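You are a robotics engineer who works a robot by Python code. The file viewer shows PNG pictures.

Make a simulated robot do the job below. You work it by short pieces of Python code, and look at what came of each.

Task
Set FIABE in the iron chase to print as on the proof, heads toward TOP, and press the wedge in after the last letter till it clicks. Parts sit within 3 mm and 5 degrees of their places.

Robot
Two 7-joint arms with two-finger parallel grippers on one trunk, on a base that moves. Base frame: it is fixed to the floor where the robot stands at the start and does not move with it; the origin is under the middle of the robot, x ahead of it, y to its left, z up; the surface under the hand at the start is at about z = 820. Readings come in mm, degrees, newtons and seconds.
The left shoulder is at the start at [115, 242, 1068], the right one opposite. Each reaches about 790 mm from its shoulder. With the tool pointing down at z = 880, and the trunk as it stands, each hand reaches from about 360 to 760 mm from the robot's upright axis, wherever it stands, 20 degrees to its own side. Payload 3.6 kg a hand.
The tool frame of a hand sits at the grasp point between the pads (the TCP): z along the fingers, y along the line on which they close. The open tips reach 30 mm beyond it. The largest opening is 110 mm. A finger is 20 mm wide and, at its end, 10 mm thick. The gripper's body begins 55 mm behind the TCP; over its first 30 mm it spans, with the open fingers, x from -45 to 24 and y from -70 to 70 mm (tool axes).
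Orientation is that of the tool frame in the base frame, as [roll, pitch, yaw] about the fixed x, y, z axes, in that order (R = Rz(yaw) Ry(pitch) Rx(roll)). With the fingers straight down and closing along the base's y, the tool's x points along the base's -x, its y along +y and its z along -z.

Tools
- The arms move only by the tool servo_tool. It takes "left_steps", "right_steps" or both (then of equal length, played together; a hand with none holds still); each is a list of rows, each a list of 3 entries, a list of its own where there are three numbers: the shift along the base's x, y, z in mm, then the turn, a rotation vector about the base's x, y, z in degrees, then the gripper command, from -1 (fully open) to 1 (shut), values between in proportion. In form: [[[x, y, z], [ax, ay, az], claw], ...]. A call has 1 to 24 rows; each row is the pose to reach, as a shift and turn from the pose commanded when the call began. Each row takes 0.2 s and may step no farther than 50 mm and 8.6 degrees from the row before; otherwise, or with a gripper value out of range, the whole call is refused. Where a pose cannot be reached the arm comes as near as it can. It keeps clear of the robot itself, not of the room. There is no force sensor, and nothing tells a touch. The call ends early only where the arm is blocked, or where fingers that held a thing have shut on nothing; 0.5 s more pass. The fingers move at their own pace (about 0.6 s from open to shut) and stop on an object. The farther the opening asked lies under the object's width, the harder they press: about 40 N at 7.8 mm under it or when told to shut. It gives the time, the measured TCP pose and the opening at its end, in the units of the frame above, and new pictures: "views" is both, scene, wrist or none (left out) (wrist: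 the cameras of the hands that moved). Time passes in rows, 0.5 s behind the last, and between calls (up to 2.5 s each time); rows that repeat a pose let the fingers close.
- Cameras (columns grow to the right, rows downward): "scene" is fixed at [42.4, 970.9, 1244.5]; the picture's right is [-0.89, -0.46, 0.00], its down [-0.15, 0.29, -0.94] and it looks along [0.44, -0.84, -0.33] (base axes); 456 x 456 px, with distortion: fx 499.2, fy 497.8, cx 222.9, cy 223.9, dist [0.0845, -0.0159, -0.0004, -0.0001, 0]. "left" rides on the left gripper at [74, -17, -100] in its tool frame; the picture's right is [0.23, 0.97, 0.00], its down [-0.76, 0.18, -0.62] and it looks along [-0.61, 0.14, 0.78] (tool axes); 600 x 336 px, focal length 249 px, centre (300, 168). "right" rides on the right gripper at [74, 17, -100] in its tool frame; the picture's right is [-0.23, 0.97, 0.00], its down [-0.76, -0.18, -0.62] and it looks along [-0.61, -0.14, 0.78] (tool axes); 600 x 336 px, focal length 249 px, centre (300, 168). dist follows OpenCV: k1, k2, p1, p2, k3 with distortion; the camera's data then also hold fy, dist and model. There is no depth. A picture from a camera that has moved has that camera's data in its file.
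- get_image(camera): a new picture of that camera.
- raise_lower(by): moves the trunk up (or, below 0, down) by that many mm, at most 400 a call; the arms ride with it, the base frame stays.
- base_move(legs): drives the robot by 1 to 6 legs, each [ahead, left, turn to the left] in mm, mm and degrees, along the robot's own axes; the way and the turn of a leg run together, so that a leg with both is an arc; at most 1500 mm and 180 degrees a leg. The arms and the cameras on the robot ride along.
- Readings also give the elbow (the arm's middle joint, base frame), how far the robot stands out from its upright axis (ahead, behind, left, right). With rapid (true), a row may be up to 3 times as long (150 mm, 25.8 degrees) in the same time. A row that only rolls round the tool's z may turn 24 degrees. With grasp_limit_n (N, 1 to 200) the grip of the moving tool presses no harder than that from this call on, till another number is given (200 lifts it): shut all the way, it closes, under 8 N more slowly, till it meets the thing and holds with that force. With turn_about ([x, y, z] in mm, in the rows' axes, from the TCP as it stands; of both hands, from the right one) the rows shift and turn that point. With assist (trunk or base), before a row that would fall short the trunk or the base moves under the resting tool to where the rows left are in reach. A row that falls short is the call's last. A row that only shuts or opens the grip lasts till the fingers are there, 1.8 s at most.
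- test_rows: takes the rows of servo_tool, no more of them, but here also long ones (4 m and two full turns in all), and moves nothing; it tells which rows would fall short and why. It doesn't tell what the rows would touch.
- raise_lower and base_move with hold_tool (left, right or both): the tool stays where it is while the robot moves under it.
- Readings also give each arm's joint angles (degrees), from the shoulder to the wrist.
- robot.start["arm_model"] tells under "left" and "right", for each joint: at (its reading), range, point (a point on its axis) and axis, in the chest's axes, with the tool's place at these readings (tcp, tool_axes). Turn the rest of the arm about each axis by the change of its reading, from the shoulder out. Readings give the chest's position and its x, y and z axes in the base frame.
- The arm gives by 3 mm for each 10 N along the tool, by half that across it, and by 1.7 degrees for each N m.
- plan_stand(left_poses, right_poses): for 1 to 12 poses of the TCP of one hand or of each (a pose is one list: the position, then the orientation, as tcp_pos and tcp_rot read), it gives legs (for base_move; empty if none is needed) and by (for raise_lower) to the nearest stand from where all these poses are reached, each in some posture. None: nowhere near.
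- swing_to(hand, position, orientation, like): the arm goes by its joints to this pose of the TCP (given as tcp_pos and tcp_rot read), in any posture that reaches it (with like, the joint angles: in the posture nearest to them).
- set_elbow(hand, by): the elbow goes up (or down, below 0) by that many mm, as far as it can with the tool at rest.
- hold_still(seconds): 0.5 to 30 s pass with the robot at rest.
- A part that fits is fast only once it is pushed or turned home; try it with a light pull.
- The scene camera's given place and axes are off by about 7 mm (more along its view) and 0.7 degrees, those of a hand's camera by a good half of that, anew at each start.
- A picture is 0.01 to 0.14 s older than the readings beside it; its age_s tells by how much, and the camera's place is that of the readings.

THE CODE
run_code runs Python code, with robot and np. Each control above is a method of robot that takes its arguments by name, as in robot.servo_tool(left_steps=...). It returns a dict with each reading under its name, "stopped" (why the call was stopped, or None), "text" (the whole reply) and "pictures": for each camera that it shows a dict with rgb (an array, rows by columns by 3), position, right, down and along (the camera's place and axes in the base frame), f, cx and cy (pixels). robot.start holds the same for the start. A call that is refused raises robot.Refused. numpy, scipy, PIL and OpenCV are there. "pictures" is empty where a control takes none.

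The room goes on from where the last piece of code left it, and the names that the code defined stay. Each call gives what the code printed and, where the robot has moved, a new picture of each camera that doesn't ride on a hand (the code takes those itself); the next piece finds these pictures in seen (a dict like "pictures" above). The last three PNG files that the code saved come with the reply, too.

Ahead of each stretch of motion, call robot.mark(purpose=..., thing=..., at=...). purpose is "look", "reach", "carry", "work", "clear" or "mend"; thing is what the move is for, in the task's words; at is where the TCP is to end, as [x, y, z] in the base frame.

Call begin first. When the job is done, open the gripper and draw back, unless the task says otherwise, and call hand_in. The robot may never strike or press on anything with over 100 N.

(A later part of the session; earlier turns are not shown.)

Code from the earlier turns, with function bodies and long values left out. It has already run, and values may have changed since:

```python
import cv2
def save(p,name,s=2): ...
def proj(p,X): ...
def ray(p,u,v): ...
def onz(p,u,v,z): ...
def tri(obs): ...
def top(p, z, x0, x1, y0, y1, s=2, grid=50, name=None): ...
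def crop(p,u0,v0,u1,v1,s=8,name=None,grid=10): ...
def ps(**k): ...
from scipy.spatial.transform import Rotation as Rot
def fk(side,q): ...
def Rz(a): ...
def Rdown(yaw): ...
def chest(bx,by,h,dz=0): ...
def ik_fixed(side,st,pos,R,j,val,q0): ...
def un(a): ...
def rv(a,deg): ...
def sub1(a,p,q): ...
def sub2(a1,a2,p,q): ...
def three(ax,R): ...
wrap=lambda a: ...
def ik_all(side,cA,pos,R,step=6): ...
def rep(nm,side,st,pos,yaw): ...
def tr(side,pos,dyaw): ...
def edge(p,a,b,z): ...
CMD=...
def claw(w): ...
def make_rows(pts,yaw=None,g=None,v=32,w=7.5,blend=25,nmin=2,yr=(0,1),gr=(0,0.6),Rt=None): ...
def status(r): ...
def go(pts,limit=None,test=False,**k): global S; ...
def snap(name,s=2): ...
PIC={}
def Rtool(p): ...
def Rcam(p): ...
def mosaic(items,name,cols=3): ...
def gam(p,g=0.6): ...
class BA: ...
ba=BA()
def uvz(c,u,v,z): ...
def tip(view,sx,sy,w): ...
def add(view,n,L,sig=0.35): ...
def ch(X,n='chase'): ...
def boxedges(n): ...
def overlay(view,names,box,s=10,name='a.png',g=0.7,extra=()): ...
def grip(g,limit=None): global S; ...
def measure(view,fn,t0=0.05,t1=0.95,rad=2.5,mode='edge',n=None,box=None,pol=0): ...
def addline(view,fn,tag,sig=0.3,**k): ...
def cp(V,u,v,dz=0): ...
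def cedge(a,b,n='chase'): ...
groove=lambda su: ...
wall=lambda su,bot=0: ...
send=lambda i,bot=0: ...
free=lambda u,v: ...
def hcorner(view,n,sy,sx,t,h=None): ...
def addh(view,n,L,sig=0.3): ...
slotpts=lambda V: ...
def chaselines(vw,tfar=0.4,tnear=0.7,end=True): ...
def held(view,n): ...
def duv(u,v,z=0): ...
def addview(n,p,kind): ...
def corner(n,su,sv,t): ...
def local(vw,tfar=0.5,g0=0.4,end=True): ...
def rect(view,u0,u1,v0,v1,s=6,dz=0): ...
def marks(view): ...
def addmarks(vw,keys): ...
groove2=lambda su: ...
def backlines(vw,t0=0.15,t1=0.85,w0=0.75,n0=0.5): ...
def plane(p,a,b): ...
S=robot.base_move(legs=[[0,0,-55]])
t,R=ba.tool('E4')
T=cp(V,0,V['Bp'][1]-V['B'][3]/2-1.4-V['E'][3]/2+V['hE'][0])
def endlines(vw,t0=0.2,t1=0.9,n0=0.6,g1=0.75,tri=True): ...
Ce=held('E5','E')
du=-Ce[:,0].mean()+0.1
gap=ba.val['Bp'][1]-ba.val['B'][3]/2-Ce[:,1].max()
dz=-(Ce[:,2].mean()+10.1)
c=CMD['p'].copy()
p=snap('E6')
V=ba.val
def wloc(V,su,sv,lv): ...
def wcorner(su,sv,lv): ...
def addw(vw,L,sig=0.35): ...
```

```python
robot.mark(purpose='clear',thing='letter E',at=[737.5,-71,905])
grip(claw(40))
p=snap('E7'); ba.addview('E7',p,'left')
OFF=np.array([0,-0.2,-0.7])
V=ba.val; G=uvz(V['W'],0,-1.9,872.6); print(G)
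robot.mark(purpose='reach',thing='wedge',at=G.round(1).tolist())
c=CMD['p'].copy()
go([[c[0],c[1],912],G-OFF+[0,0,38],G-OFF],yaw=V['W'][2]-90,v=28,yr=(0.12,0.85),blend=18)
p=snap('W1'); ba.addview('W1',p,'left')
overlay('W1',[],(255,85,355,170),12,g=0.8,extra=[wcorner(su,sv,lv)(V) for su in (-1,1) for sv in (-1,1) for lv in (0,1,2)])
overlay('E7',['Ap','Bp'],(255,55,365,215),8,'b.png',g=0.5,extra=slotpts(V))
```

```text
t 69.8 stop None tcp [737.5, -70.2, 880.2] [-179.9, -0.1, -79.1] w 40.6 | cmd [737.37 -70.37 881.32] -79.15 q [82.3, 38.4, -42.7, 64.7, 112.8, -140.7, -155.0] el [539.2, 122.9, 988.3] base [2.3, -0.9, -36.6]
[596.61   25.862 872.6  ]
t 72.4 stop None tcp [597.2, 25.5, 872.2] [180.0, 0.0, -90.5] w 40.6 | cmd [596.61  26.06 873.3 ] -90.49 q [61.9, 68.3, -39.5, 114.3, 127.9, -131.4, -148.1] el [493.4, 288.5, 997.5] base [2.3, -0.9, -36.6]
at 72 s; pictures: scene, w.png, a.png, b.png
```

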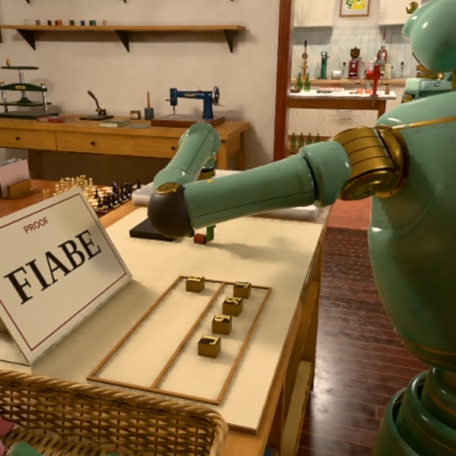

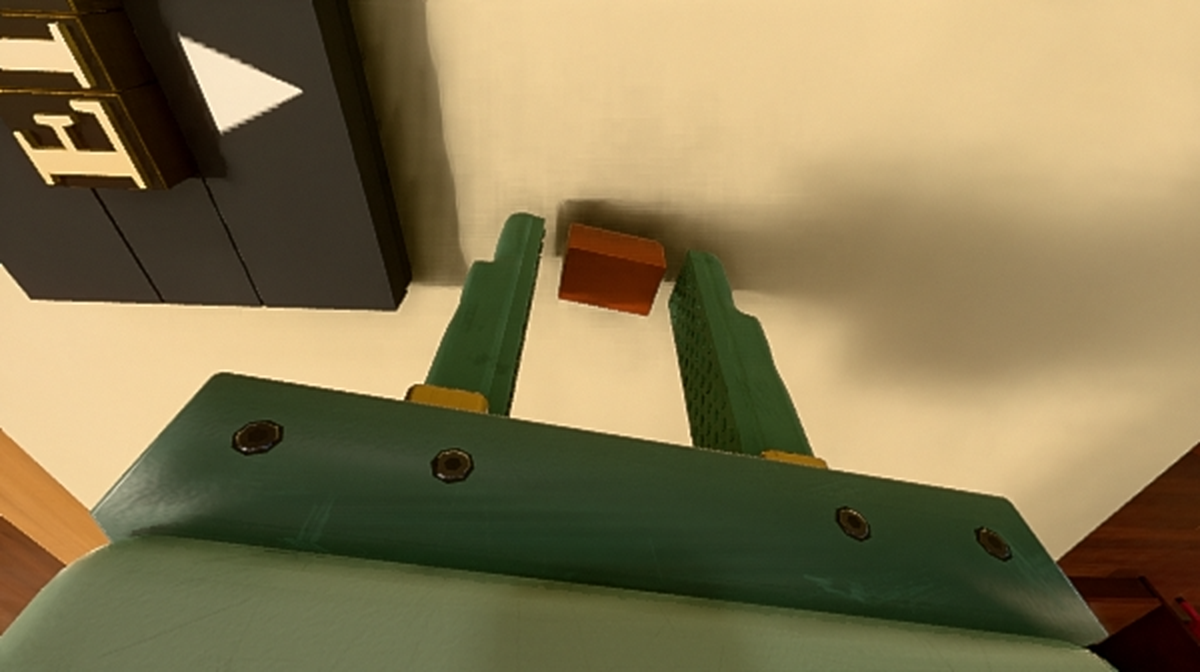

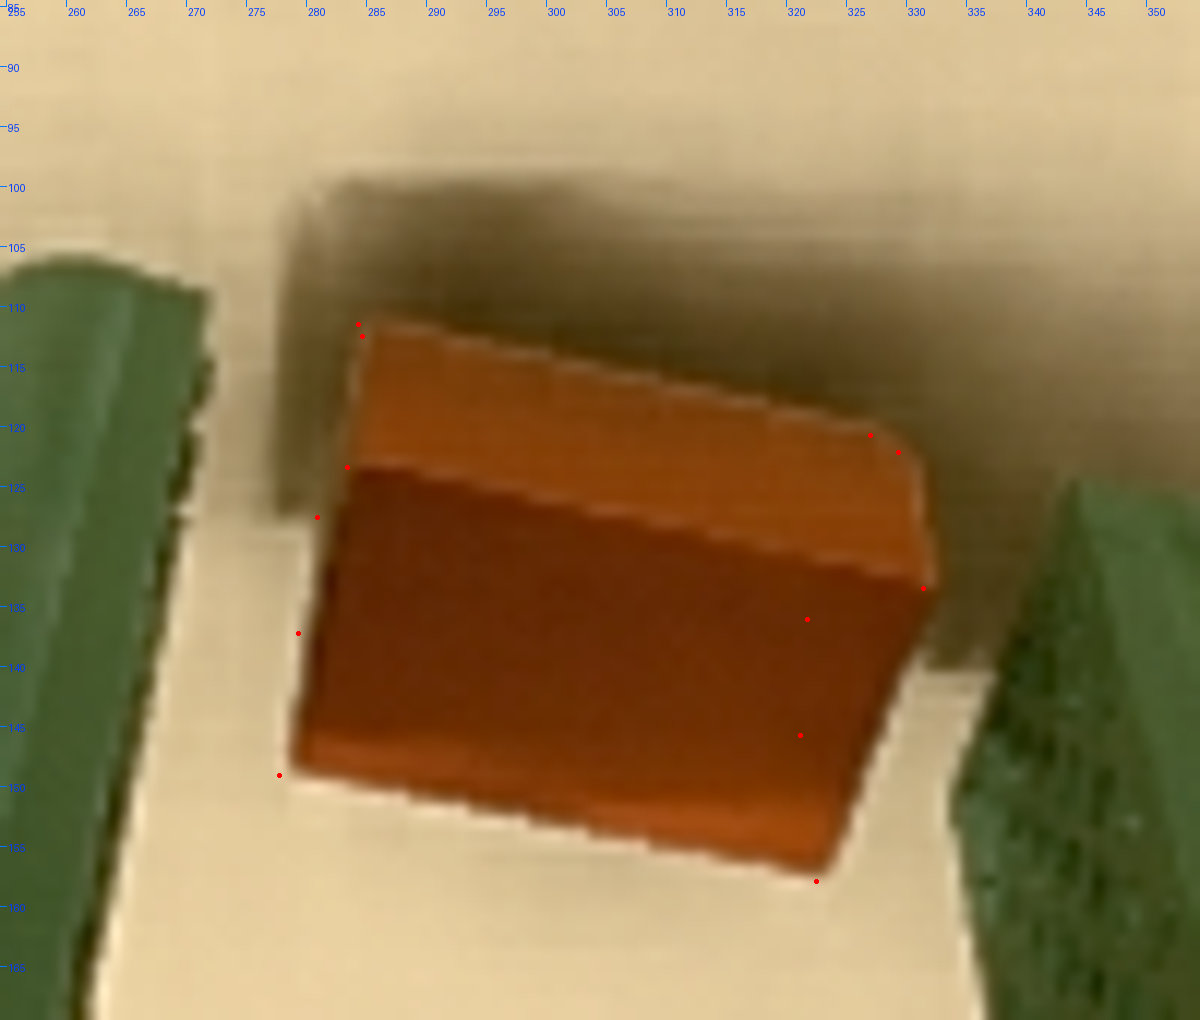

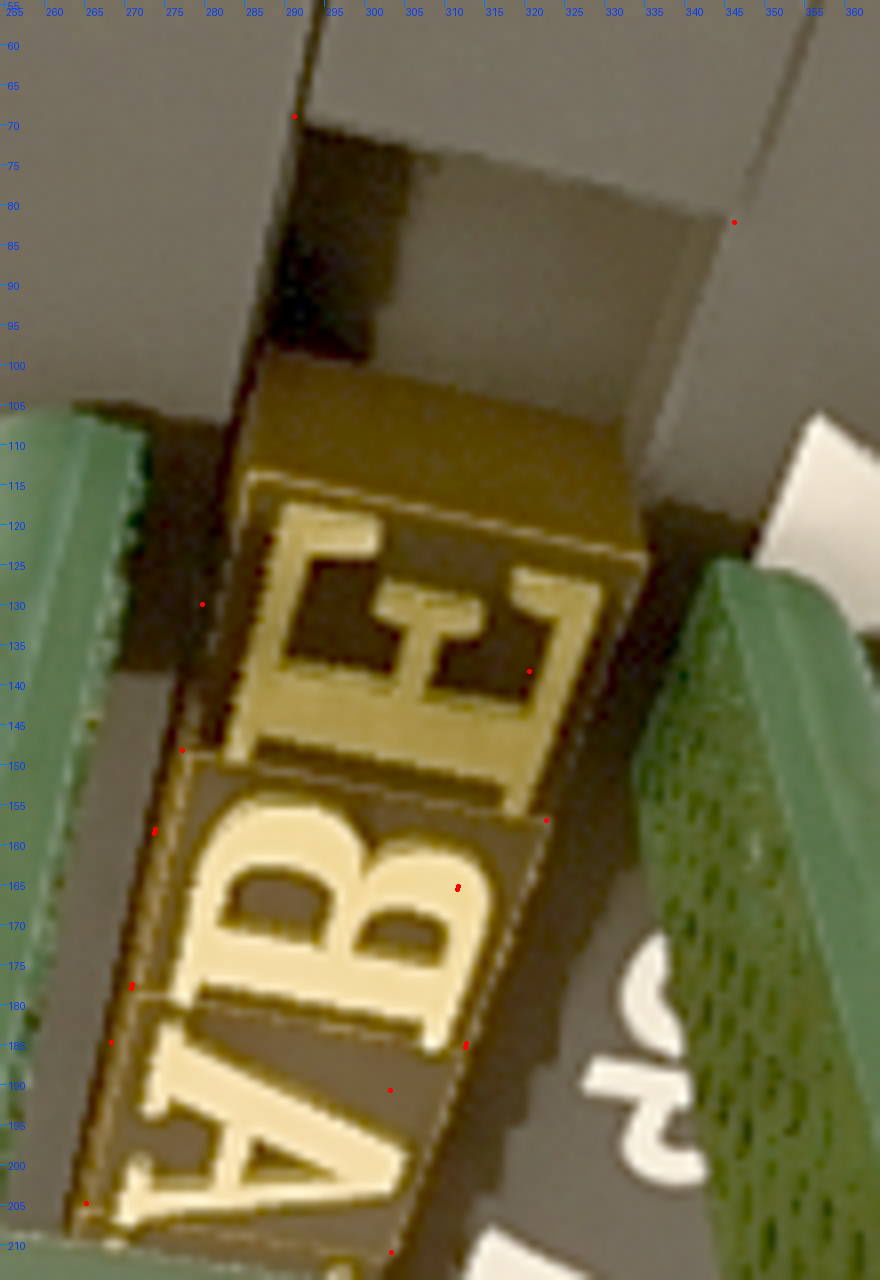

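```python
addw('W1',[(1,-1,2,283.9,122.8),(-1,-1,2,332.8,133.3),(-1,1,2,323.4,157.7),(1,1,2,278.4,148.9),(1,-1,0,285.1,110.8),(-1,-1,0,327.8,120.2)],0.3)
ba.par('Ep',[0,-34.3,0],[0.6,1.5,1.5])
endlines('E7',t0=0.35,n0=0.62,tri=False); addline('E7',send(2),'s-',t0=0.1,t1=0.9,pol=1,sig=0.7)
add('E7','Ep',[(1,-1,1,285.4,113.5),(-1,-1,1,335.3,124.3)]); add('E7','Bp',[(1,-1,1,277.5,148.3),(-1,-1,1,323.0,157.0)])
grip(1.0,40)
p=snap('W2'); ba.addview('W2',p,'left')
assert 24<S['left_gripper_width']<30
ba.solve(); ba.show('W','Wd','Ep','Bp','slot','v_W1')
V=ba.val; t,R=ba.tool('W1'); hx=(R.T@(np.r_[V['W'][:2],t[2]]-t))[0]; print(hx,t)
T=cp(V,0,V['Ep'][1]-V['E'][3]/2-0.7-V['W'][3]/2+hx); T[2]=906.5; print(T)
robot.mark(purpose='carry',thing='wedge',at=[round(T[0],1),round(T[1],1),884])
c=CMD['p'].copy()
go([[c[0],c[1],918],T-OFF+[-18,10,10],T-OFF],yaw=-79.1,v=28,yr=(0.1,0.95),blend=18)
p=snap('W3'); ba.addview('W3',p,'left')
overlay('W3',['Bp','Ep'],(255,65,365,215),8,g=0.5,extra=slotpts(V))
crop(gam(PIC['W3']),265,95,350,170,14,'b.png',grid=5)
```

```text
E7 far [0.3 0.7 0.6 0.5 0.4 0.4 0.8 0.8 0.6]
E7 near [0.5 0.5 0.5 0.5 0.5 0.6 0.5 0.5 0.6 0.5 0.5 0.6]
E7 g2+ [0.4 0.4 0.5 0.5 0.5 0.5 0.5]
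E7 g2- [0.5 0.6 0.5 0.6 0.4 0.6 0.6 0.6]
E7 s- [ 0.5  0.8  0.8  0.8 -0.1 -0.3]
t 73.1 stop None tcp [596.7, 25.3, 872.0] [180.0, 0.0, -90.5] w 26.7 | cmd [596.61  26.06 873.3 ] -90.49 q [61.9, 68.3, -39.6, 114.3, 127.9, -131.4, -148.0] el [493.7, 288.5, 998.9] base [2.3, -0.9, -36.6]
rms 0.49914563815989416
  big start tip [-0.21 -1.3 ]
W [596.57  27.72  -0.48  17.53] +- [0.17 0.16 0.19 0.12]
Wd [27.56 20.43 11.8   7.21] +- [0.11 0.19 0.29 0.47]
Ep [ -0.01 -34.03  -0.02] +- [0.18 0.43 0.55]
Bp [  0.08 -10.92   0.2 ] +- [0.15 0.41 0.44]
slot [ 14.88  63.87 -65.07  10.02  15.33] +- [0.03 0.37 0.4  0.28 0.05]
v_W1 [ 0.28  0.42 -0.22  0.01 -0.    0.  ] +- [0.2  0.29 0.38 0.09 0.09 0.09]
-2.045756633875999 [597.145  25.669 872.862]
[741.9   -94.247 906.5  ]
t 75.8 stop None tcp [742.7, -93.3, 905.6] [179.9, -0.2, -79.2] w 26.7 | cmd [741.9  -94.05 907.2 ] -79.1 q [87.4, 33.9, -43.2, 58.4, 113.3, -143.8, -154.0] el [539.0, 97.1, 1010.7] base [2.3, -0.9, -36.6]
at 76 s; pictures: scene, w.png, a.png, b.png
```

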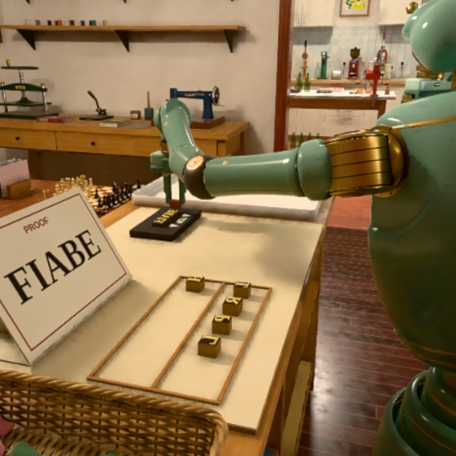

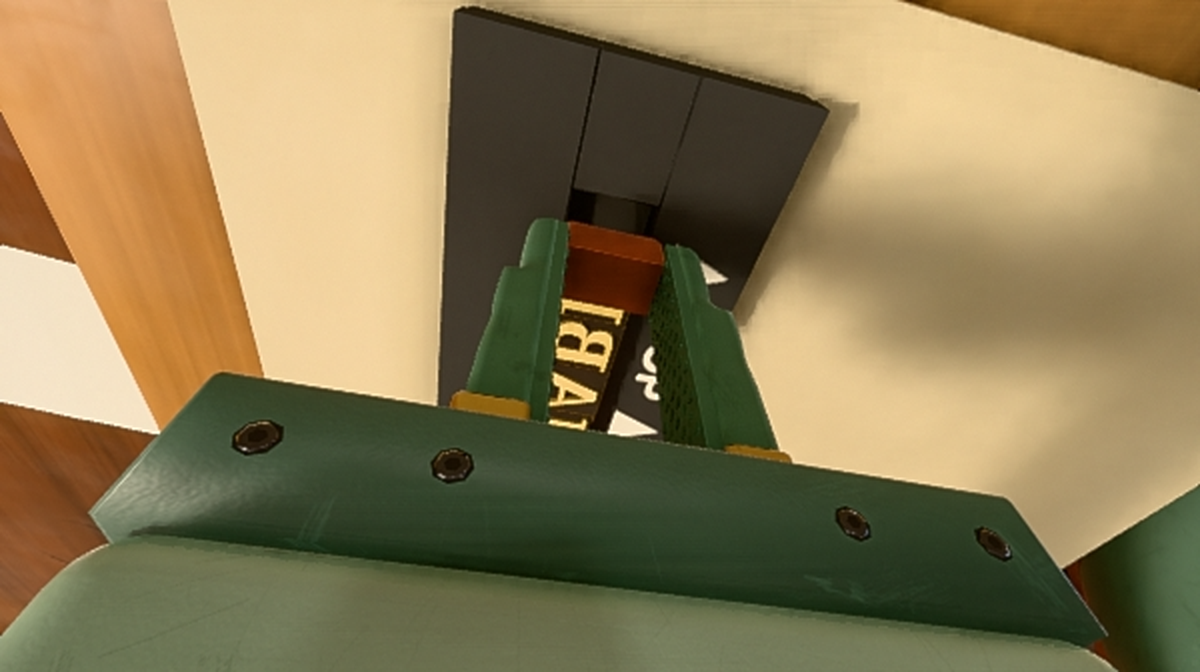

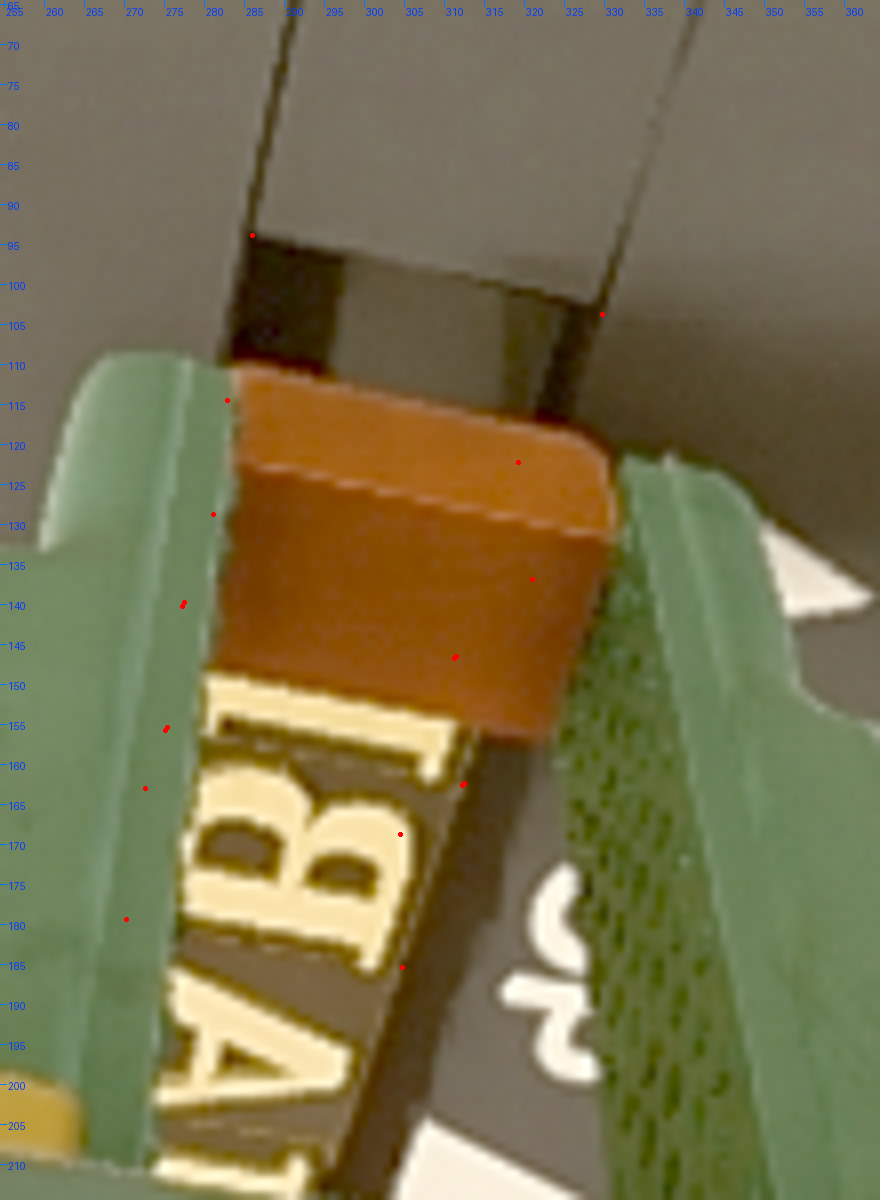

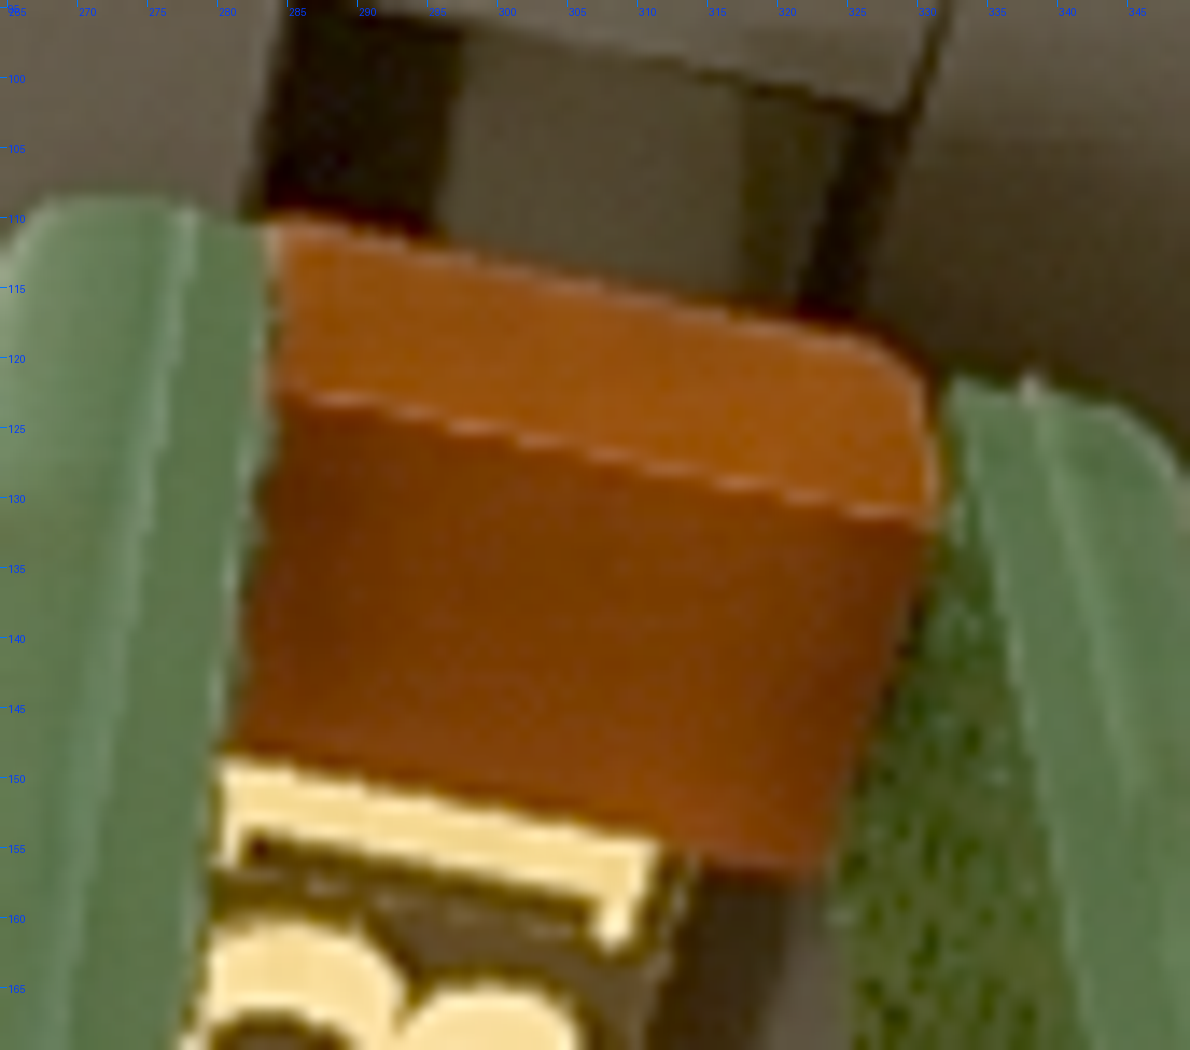

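```python
ba.par('hW',[-2,0,ba.tool('W1')[0][2]-ba.val['z'][0],0,0,0],[3,0.4,0.4,0.2,0.7,0.4])
def hw(view,sy,sx,lv,h='hW'):
    def f(V):
        tt,R=ba.tool(view,V); a=V[h]; u,v,hh=wloc(V,sy,sx,lv)
        return tt+R@(a[:3]+cv2.Rodrigues(np.radians(a[3:6]))[0]@np.array([v,u,-hh]))
    return f
for sy,sx,lv,u,v in [(1,1,2,331.3,132.1),(1,-1,2,322.6,157.0),(1,1,0,326.5,118.8),(-1,1,0,283.9,109.7),(-1,1,2,283.0,122.2)]: ba.pt('W3',hw('W3',sy,sx,lv),(u,v),0.35,'hW')
def wl(vw,t0=0.33,n0=0.72):
    endlines(vw,t0=t0,t1=0.97,n0=n0,g1=0.9,tri=False); addline(vw,cedge((-1,-1,1),(1,-1,1)),'end-',pol=-1)
wl('W3'); addline('W3',send(2),'s-',t0=0.1,t1=0.9,pol=1,sig=0.7); add('W3','Bp',[(-1,-1,1,312.0,162.4)],0.6)
ba.solve(); ba.show('hW','Ep','slot','chase','v_W3')
def heldw(vw):
    C=np.array([ch(hw(vw,sy,sx,lv)(ba.val)) for lv in (1,0) for sx in (1,-1) for sy in (-1,1)]); C[:,2]-=ba.val['z'][0]+ba.val['chase'][5]; print(C.round(2)); print('tcp',ba.tool(vw)[0]); return C
Cw=heldw('W3')
```

```text
W3 far [-0.5 -0.4 -0.5 -0.4 -0.6 -0.4 -0.6 -0.4 -0.6 -0.5 -0.6 -0.5]
W3 near [-0.7 -0.6 -0.6 -0.6 -0.8 -0.8 -0.8]
W3 g2+ [-0.7 -0.7 -0.7 -0.7 -0.7 -0.7 -0.7]
W3 g2- [-0.6 -0.6 -0.9 -0.7 -0.7 -0.7 -0.7]
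W3 end- []
W3 s- [1.1 1.2 1.  0.9 0.5]
rms 0.49444804350472993
  big start tip [-0.22 -1.3 ]
hW [-1.44 -0.2  42.62  0.08  0.3  -0.12] +- [0.3  0.13 0.36 0.19 0.49 0.28]
Ep [ -0.01 -34.05  -0.02] +- [0.18 0.43 0.55]
slot [ 14.89  63.88 -65.11  10.01  15.33] +- [0.03 0.37 0.4  0.28 0.05]
chase [731.17 -38.58  10.93 109.81 208.39  18.44] +- [0.14 0.37 0.05 0.14 0.74 0.11]
v_W3 [-0.4   0.28  0.23 -0.    0.   -0.  ] +- [0.18 0.26 0.18 0.09 0.08 0.07]
[[ 14.3  -63.29  22.34]
 [-13.23 -63.29  22.36]
 [ 14.3  -45.75  22.19]
 [-13.23 -45.75  22.22]
 [ 14.29 -60.52  15.05]
 [-13.24 -60.51  15.08]
 [ 14.3  -48.64  14.95]
 [-13.24 -48.64  14.98]]
tcp [742.181 -93.381 906.291]
at 76 s; pictures: none, as the robot has not moved
```

```python
c=CMD['p'].copy()
robot.mark(purpose='carry',thing='wedge',at=[741.7,-93.7,881.3])
go([c+duv(-0.5,-0.2,-2),c+duv(-0.5,-0.2,-25.0)],v=4.5,blend=0.8)
ZF=CMD['p'].copy()
def wcheck(n):
    p=snap(n); ba.addview(n,p,'left')
    import io,contextlib
    with contextlib.redirect_stdout(io.StringIO()):
        for k in range(2):
            endlines(n,t0=0.47,t1=0.97,n0=0.72,g1=0.9,tri=False); addline(n,cedge((-1,-1,1),(1,-1,1)),'end-'); ba.solve(free=['v_'+n])
    ba.show('v_'+n); C=heldw(n); V=ba.val
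    overlay(n,['Bp','Ep'],(255,85,355,195),11,g=0.5,extra=slotpts(V)+[hw(n,sy,sx,2)(V) for sx in (1,-1) for sy in (1,-1)])
wcheck('W4')
```

```text
t 77.7 stop None tcp [742.6, -94.1, 881.9] [179.9, -0.2, -79.2] w 26.7 | cmd [741.45 -94.34 882.2 ] -79.1 q [84.2, 33.5, -41.8, 58.7, 108.5, -139.8, -157.4] el [539.6, 99.8, 996.5] base [2.3, -0.9, -36.6]
v_W4 [-0.48 -0.09 -0.33  0.01 -0.03 -0.  ] +- [0.12 0.49 0.11 0.09 0.08 0.07]
[[ 13.68 -63.94  -2.49]
 [-13.86 -63.95  -2.45]
 [ 13.67 -46.41  -2.63]
 [-13.86 -46.42  -2.6 ]
 [ 13.67 -61.17  -9.77]
 [-13.87 -61.18  -9.73]
 [ 13.66 -49.3   -9.87]
 [-13.87 -49.31  -9.83]]
tcp [741.703 -94.136 881.475]
at 78 s; pictures: scene, w.png, a.png
```

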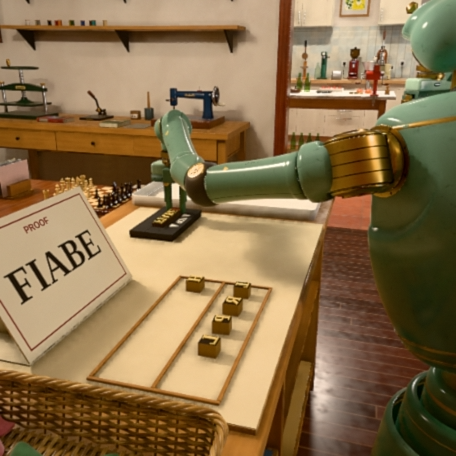

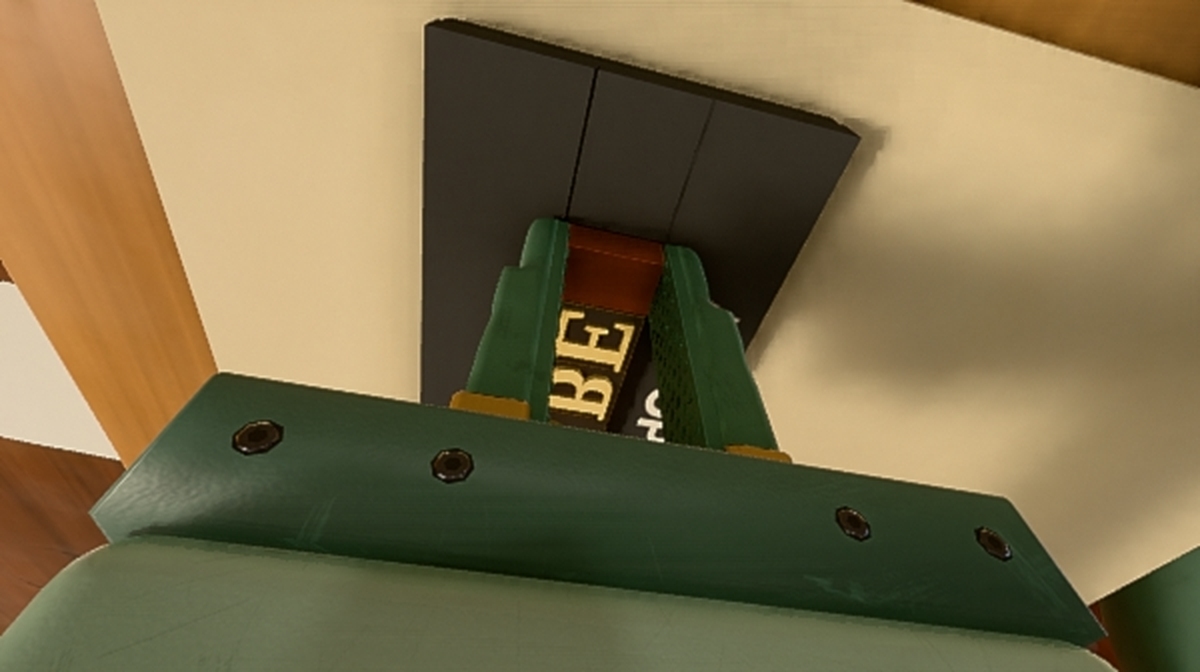

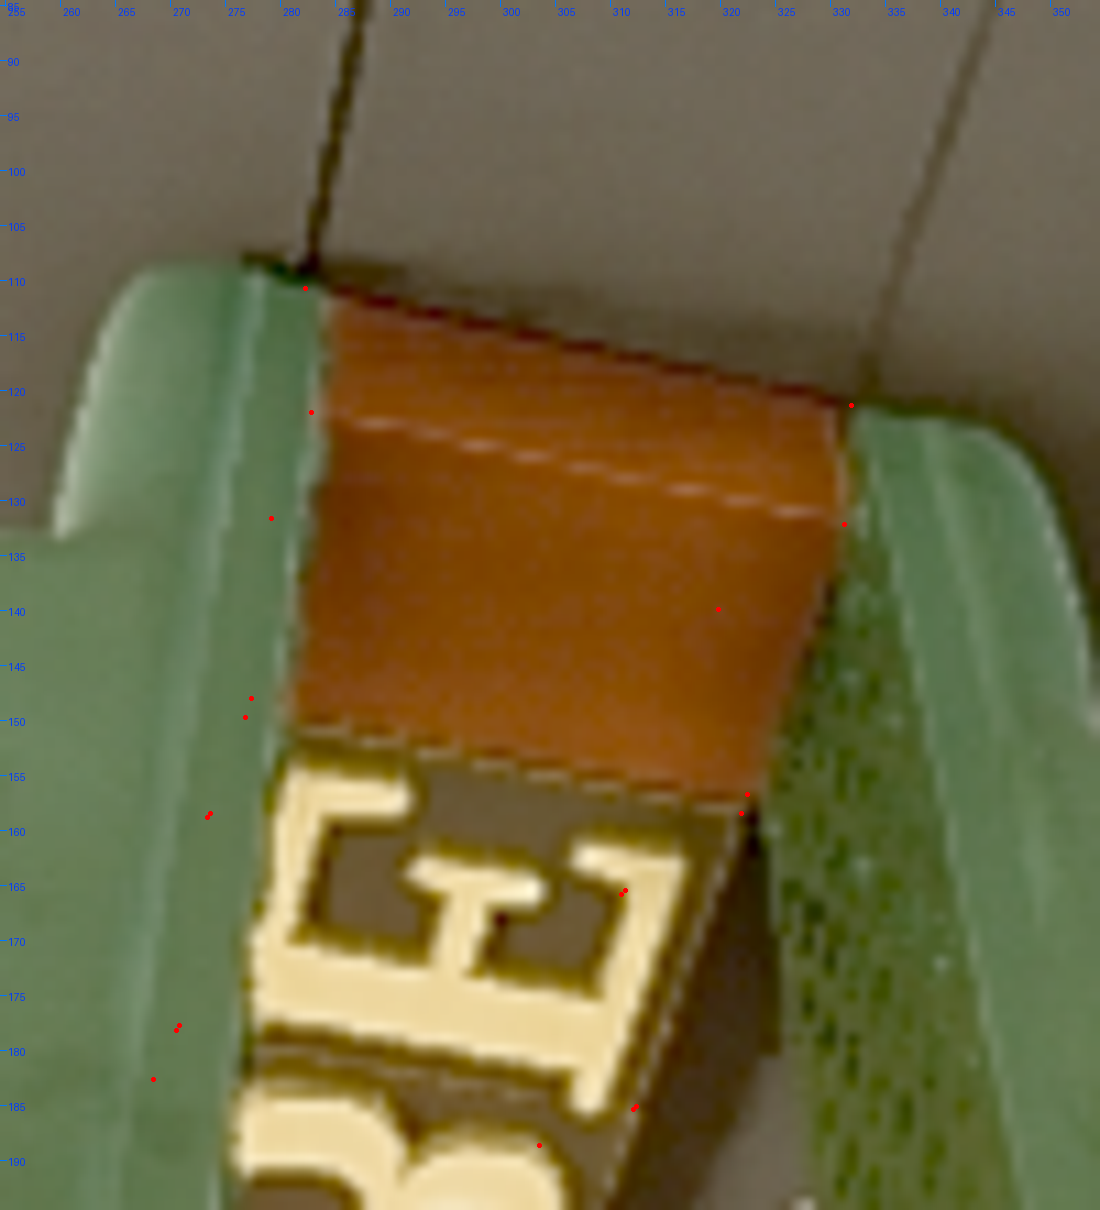

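```python
robot.mark(purpose='work',thing='wedge',at=[741.7,-94.1,880.5])
go([ZF+[0,0,-8]],v=2.2)
print(S['text'])
wcheck('W5')
```

```text
t 79.3 stop None tcp [741.6, -94.9, 879.7] [180.0, -0.1, -79.2] w 26.7 | cmd [741.45 -94.34 874.2 ] -79.1 q [84.1, 33.1, -41.7, 58.1, 107.6, -139.4, -158.1] el [539.4, 95.5, 992.6] base [2.3, -0.9, -36.6]
clock: 79.3
left_tcp_pos: [741.6, -94.9, 879.7]
left_tcp_rot: [180.0, -0.1, -79.2]
left_gripper_width: 26.7
left_joint angles: [84.1, 33.1, -41.7, 58.1, 107.6, -139.4, -158.1]
left_elbow: [539.4, 95.5, 992.6]
right_tcp_pos: [199.1, -417.2, 1084.1]
right_tcp_rot: [-180.0, -0.2, 143.6]
right_gripper_width: 109.6
right_joint angles: [135.1, 51.8, -84.3, 118.4, -108.7, 134.3, -157.9]
right_elbow: [-37.8, -554.4, 1182.6]
left joints allow a turn about the tool's z of: [20.0, -340.0]
trunk travel left (down, up): [-189.0, 574.0]
robot x, y, heading: [2.3, -0.9, -36.6]
stands out: [744.0, 318.0, 471.0, 534.0]
chest position: [76.1, -56.0, 1076.2]
chest axes: [[0.7767, -0.5724, -0.263], [0.5934, 0.8049, 0.0006], [0.2114, -0.1565, 0.9648]]
v_W5 [ 0.18  1.66  0.31  0.03 -0.03 -0.03] +- [0.07 0.06 0.1  0.09 0.08 0.05]
[[ 14.05 -62.68  -3.63]
 [-13.49 -62.69  -3.67]
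 [ 14.04 -45.15  -3.74]
 [-13.49 -45.16  -3.77]
 [ 14.06 -59.9  -10.91]
 [-13.48 -59.9  -10.95]
 [ 14.05 -48.02 -10.98]
 [-13.48 -48.03 -11.02]]
tcp [741.749 -92.927 880.311]
at 79 s; pictures: scene, w.png, a.png
```

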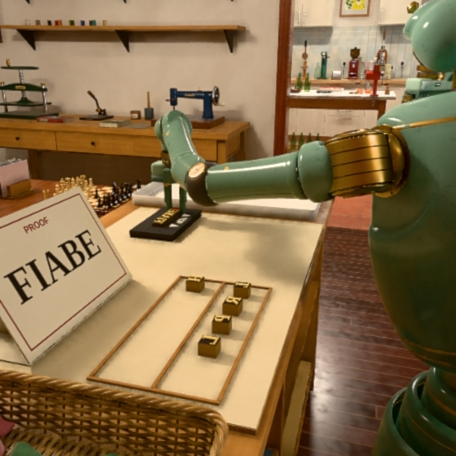

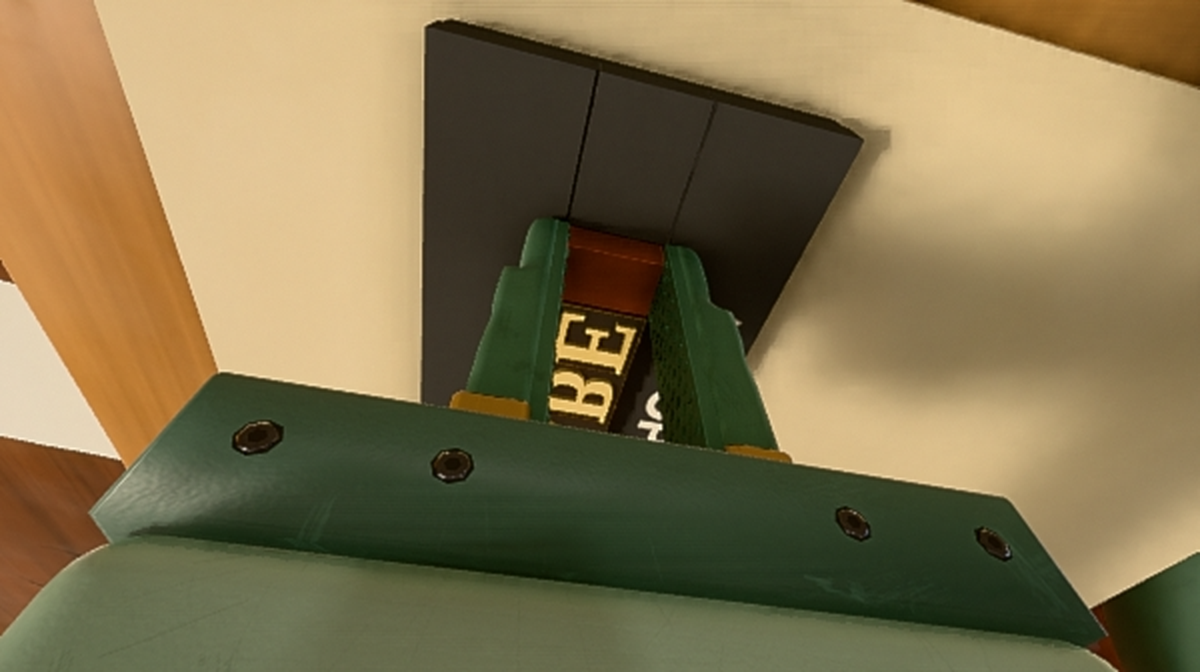

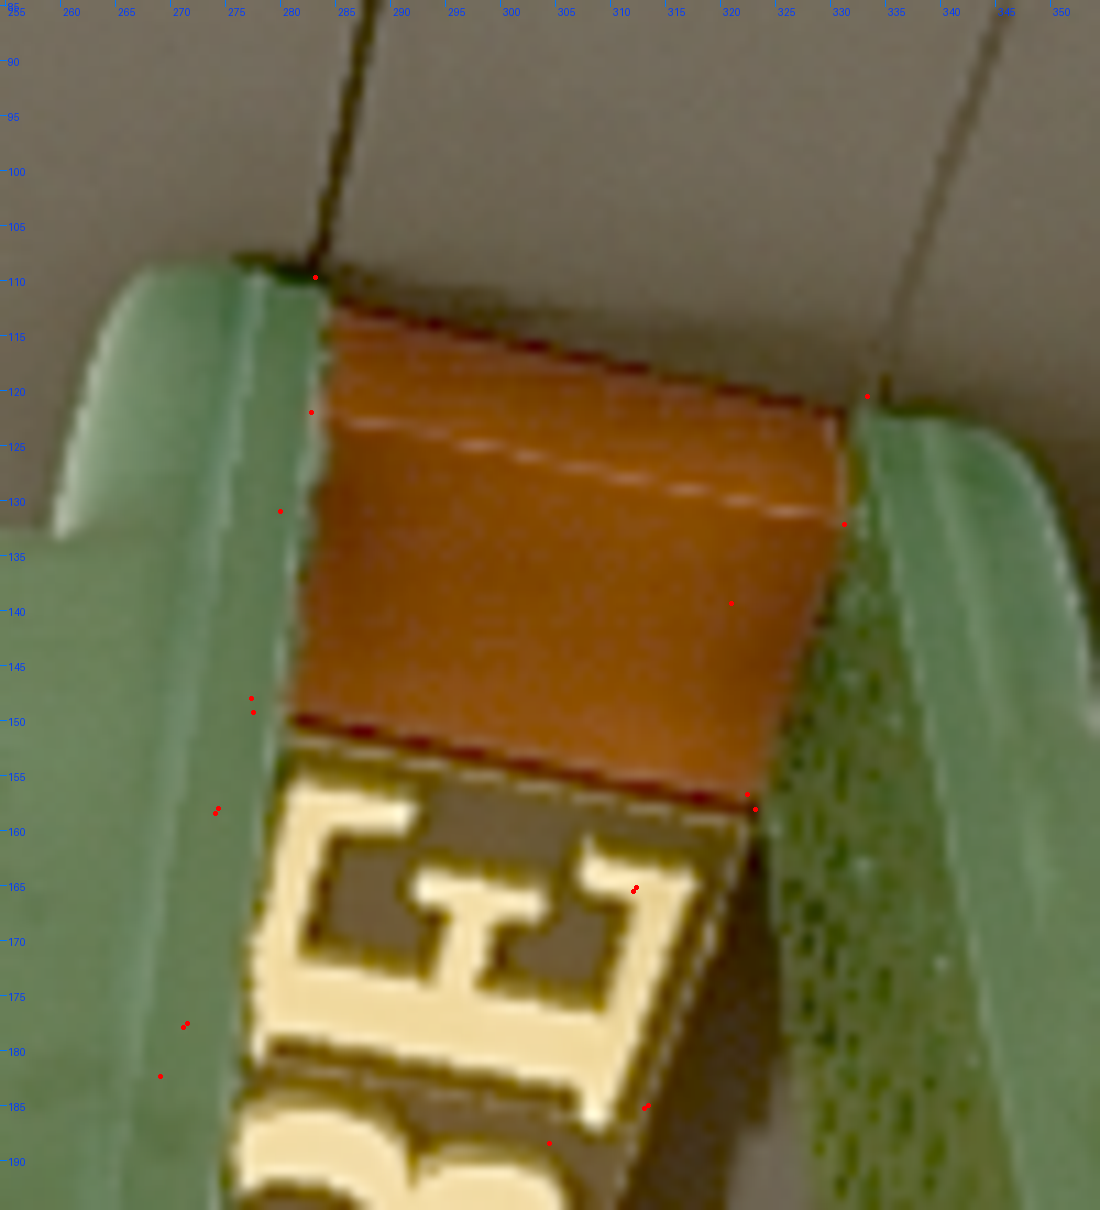

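```python
robot.mark(purpose='work',thing='wedge',at=[741.7,-94.1,881])
go([ZF+[0,0,1.6]],v=3)
wcheck('W6')
```

```text
t 80.9 stop None tcp [741.8, -94.9, 879.7] [179.8, 0.0, -79.3] w 26.7 | cmd [741.45 -94.34 883.8 ] -79.1 q [84.2, 33.3, -41.9, 58.5, 108.4, -139.9, -157.5] el [538.5, 96.8, 992.4] base [2.3, -0.9, -36.6]
v_W6 [ 0.41  1.55  0.44  0.02 -0.04  0.05] +- [0.07 0.06 0.1  0.09 0.08 0.05]
[[ 14.08 -62.73  -3.66]
 [-13.46 -62.7   -3.6 ]
 [ 14.09 -45.19  -3.75]
 [-13.44 -45.16  -3.69]
 [ 14.06 -59.93 -10.94]
 [-13.47 -59.91 -10.88]
 [ 14.07 -48.06 -11.  ]
 [-13.46 -48.03 -10.94]]
tcp [741.922 -92.961 880.333]
at 81 s; pictures: scene, w.png, a.png
```

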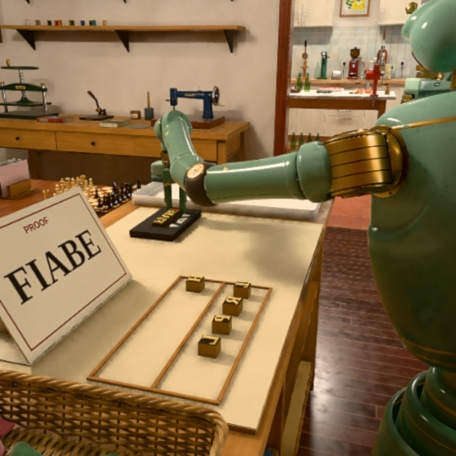

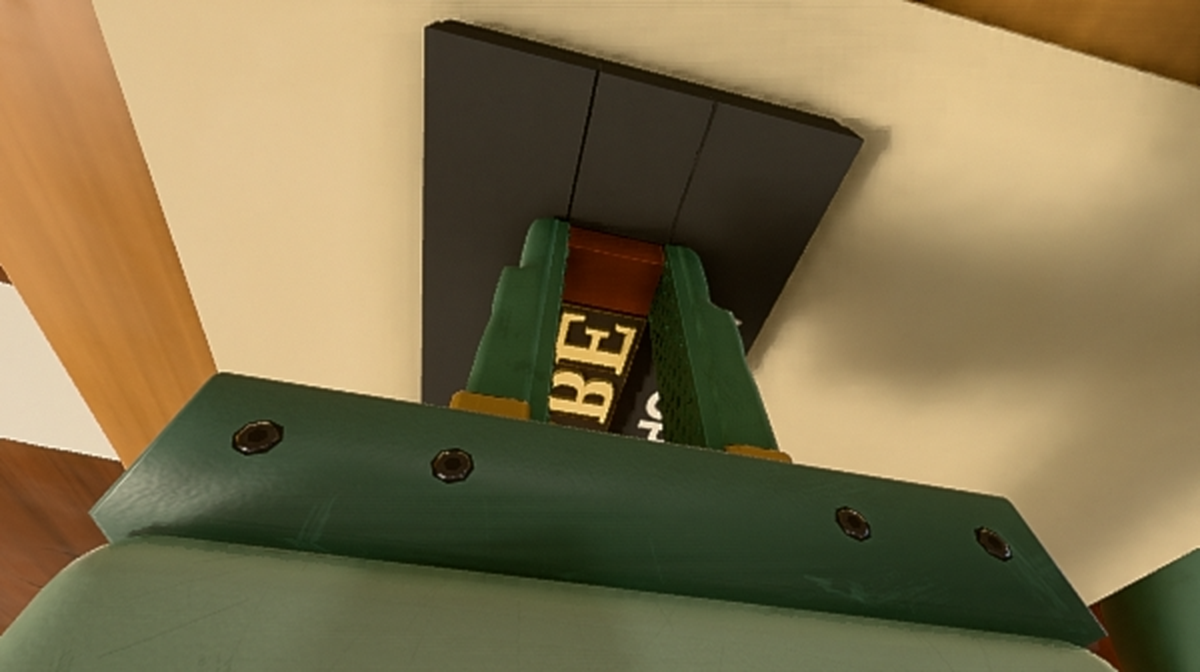

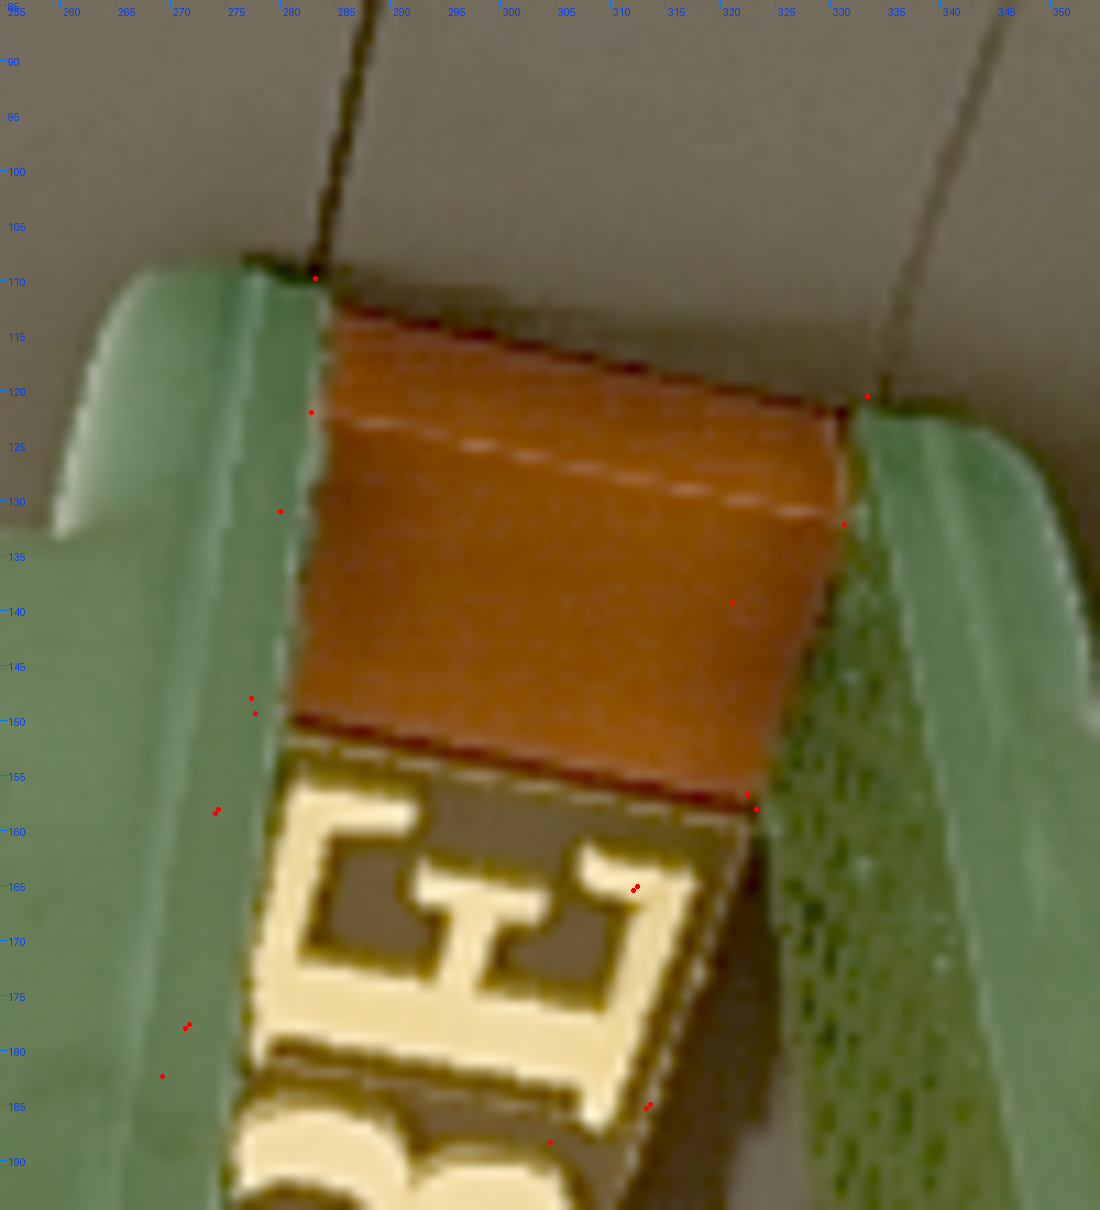

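```python
wcheck('W7'); print(robot.get_image(camera='scene')['text'][:330])
```

```text
v_W7 [ 0.42  1.55  0.42  0.02 -0.04  0.04] +- [0.07 0.06 0.1  0.09 0.08 0.05]
[[ 14.08 -62.72  -3.69]
 [-13.45 -62.69  -3.62]
 [ 14.1  -45.19  -3.77]
 [-13.44 -45.16  -3.71]
 [ 14.07 -59.93 -10.96]
 [-13.47 -59.9  -10.9 ]
 [ 14.08 -48.06 -11.02]
 [-13.45 -48.03 -10.96]]
tcp [741.93  -92.957 880.312]
taken
at 81 s; pictures: w.png, a.png
```

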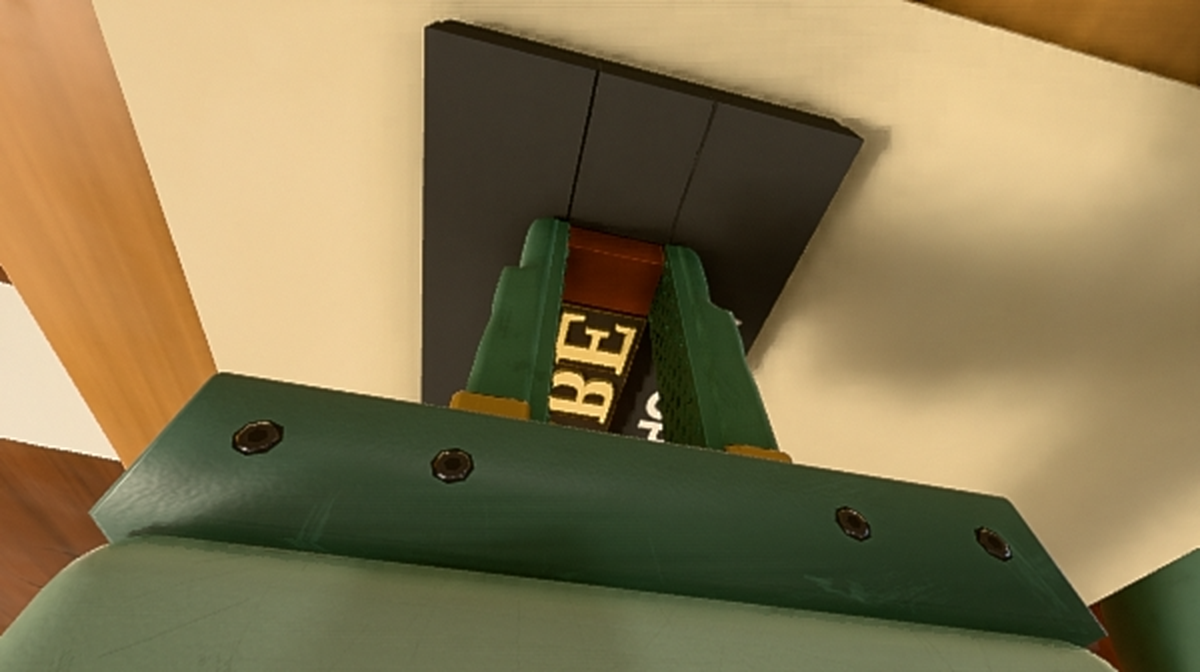

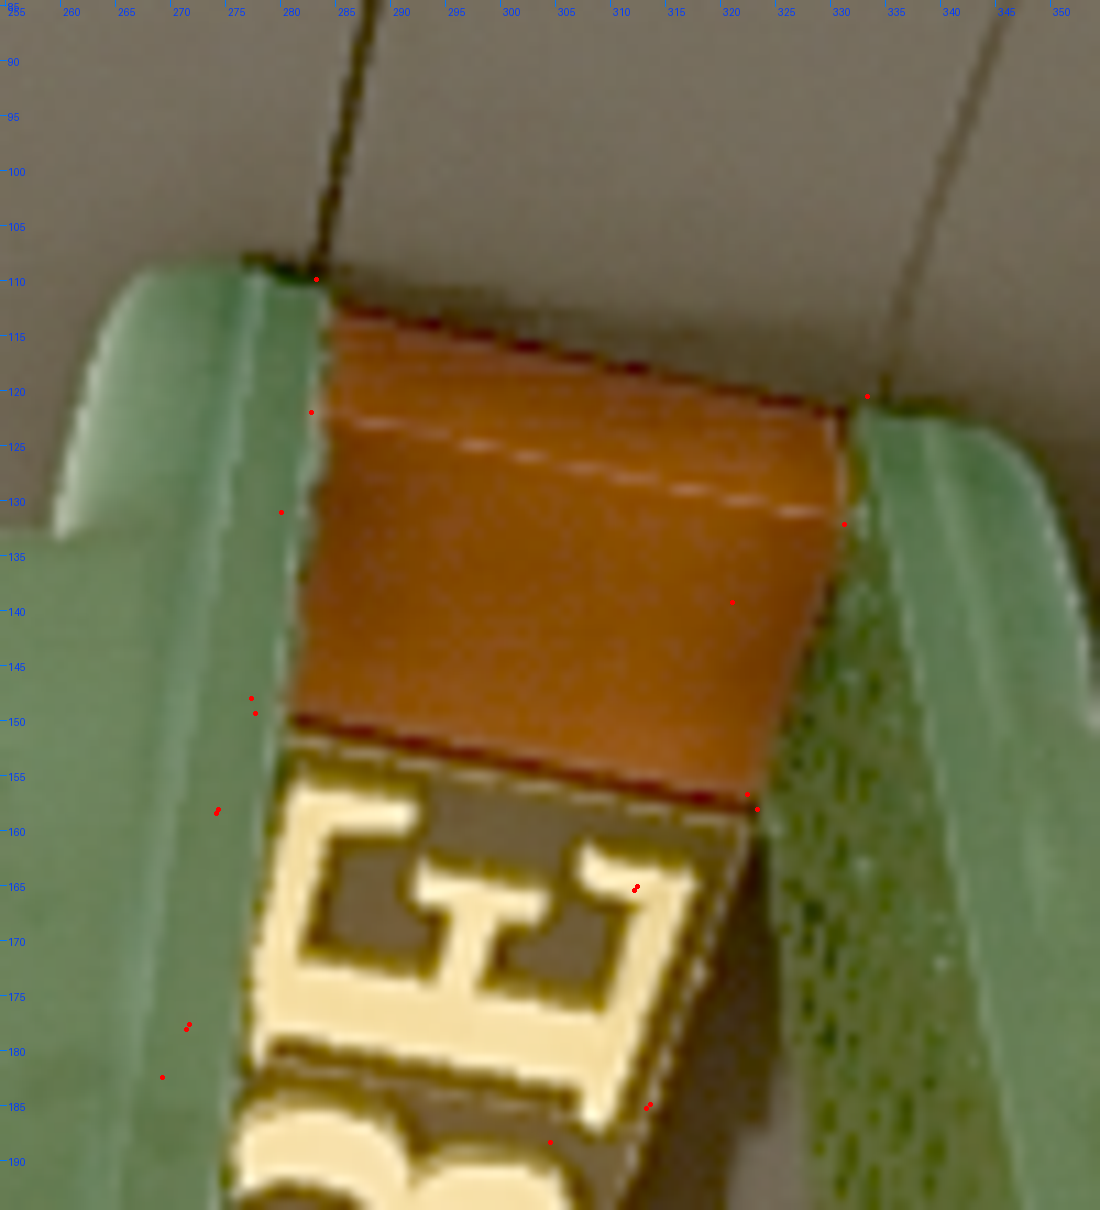

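```python
robot.mark(purpose='clear',thing='wedge',at=[660,-90,990])
grip(claw(50))
wcheck('W8')
```

```text
t 81.5 stop None tcp [742.2, -95.3, 884.2] [179.9, 0.0, -79.3] w 49.6 | cmd [741.45 -94.34 883.8 ] -79.1 q [84.5, 33.4, -42.0, 58.6, 108.9, -140.3, -157.1] el [539.8, 97.4, 992.6] base [2.3, -0.9, -36.6]
v_W8 [-0.35 -0.35 -1.03  0.03 -0.05  0.12] +- [0.07 0.07 0.11 0.09 0.08 0.06]
[[ 13.84 -65.42  -0.87]
 [-13.69 -65.43  -0.86]
 [ 13.83 -47.88  -0.96]
 [-13.7  -47.9   -0.95]
 [ 13.84 -62.62  -8.15]
 [-13.7  -62.63  -8.14]
 [ 13.83 -50.75  -8.21]
 [-13.7  -50.76  -8.19]]
tcp [742.138 -95.692 883.1  ]
at 82 s; pictures: scene, w.png, a.png
```

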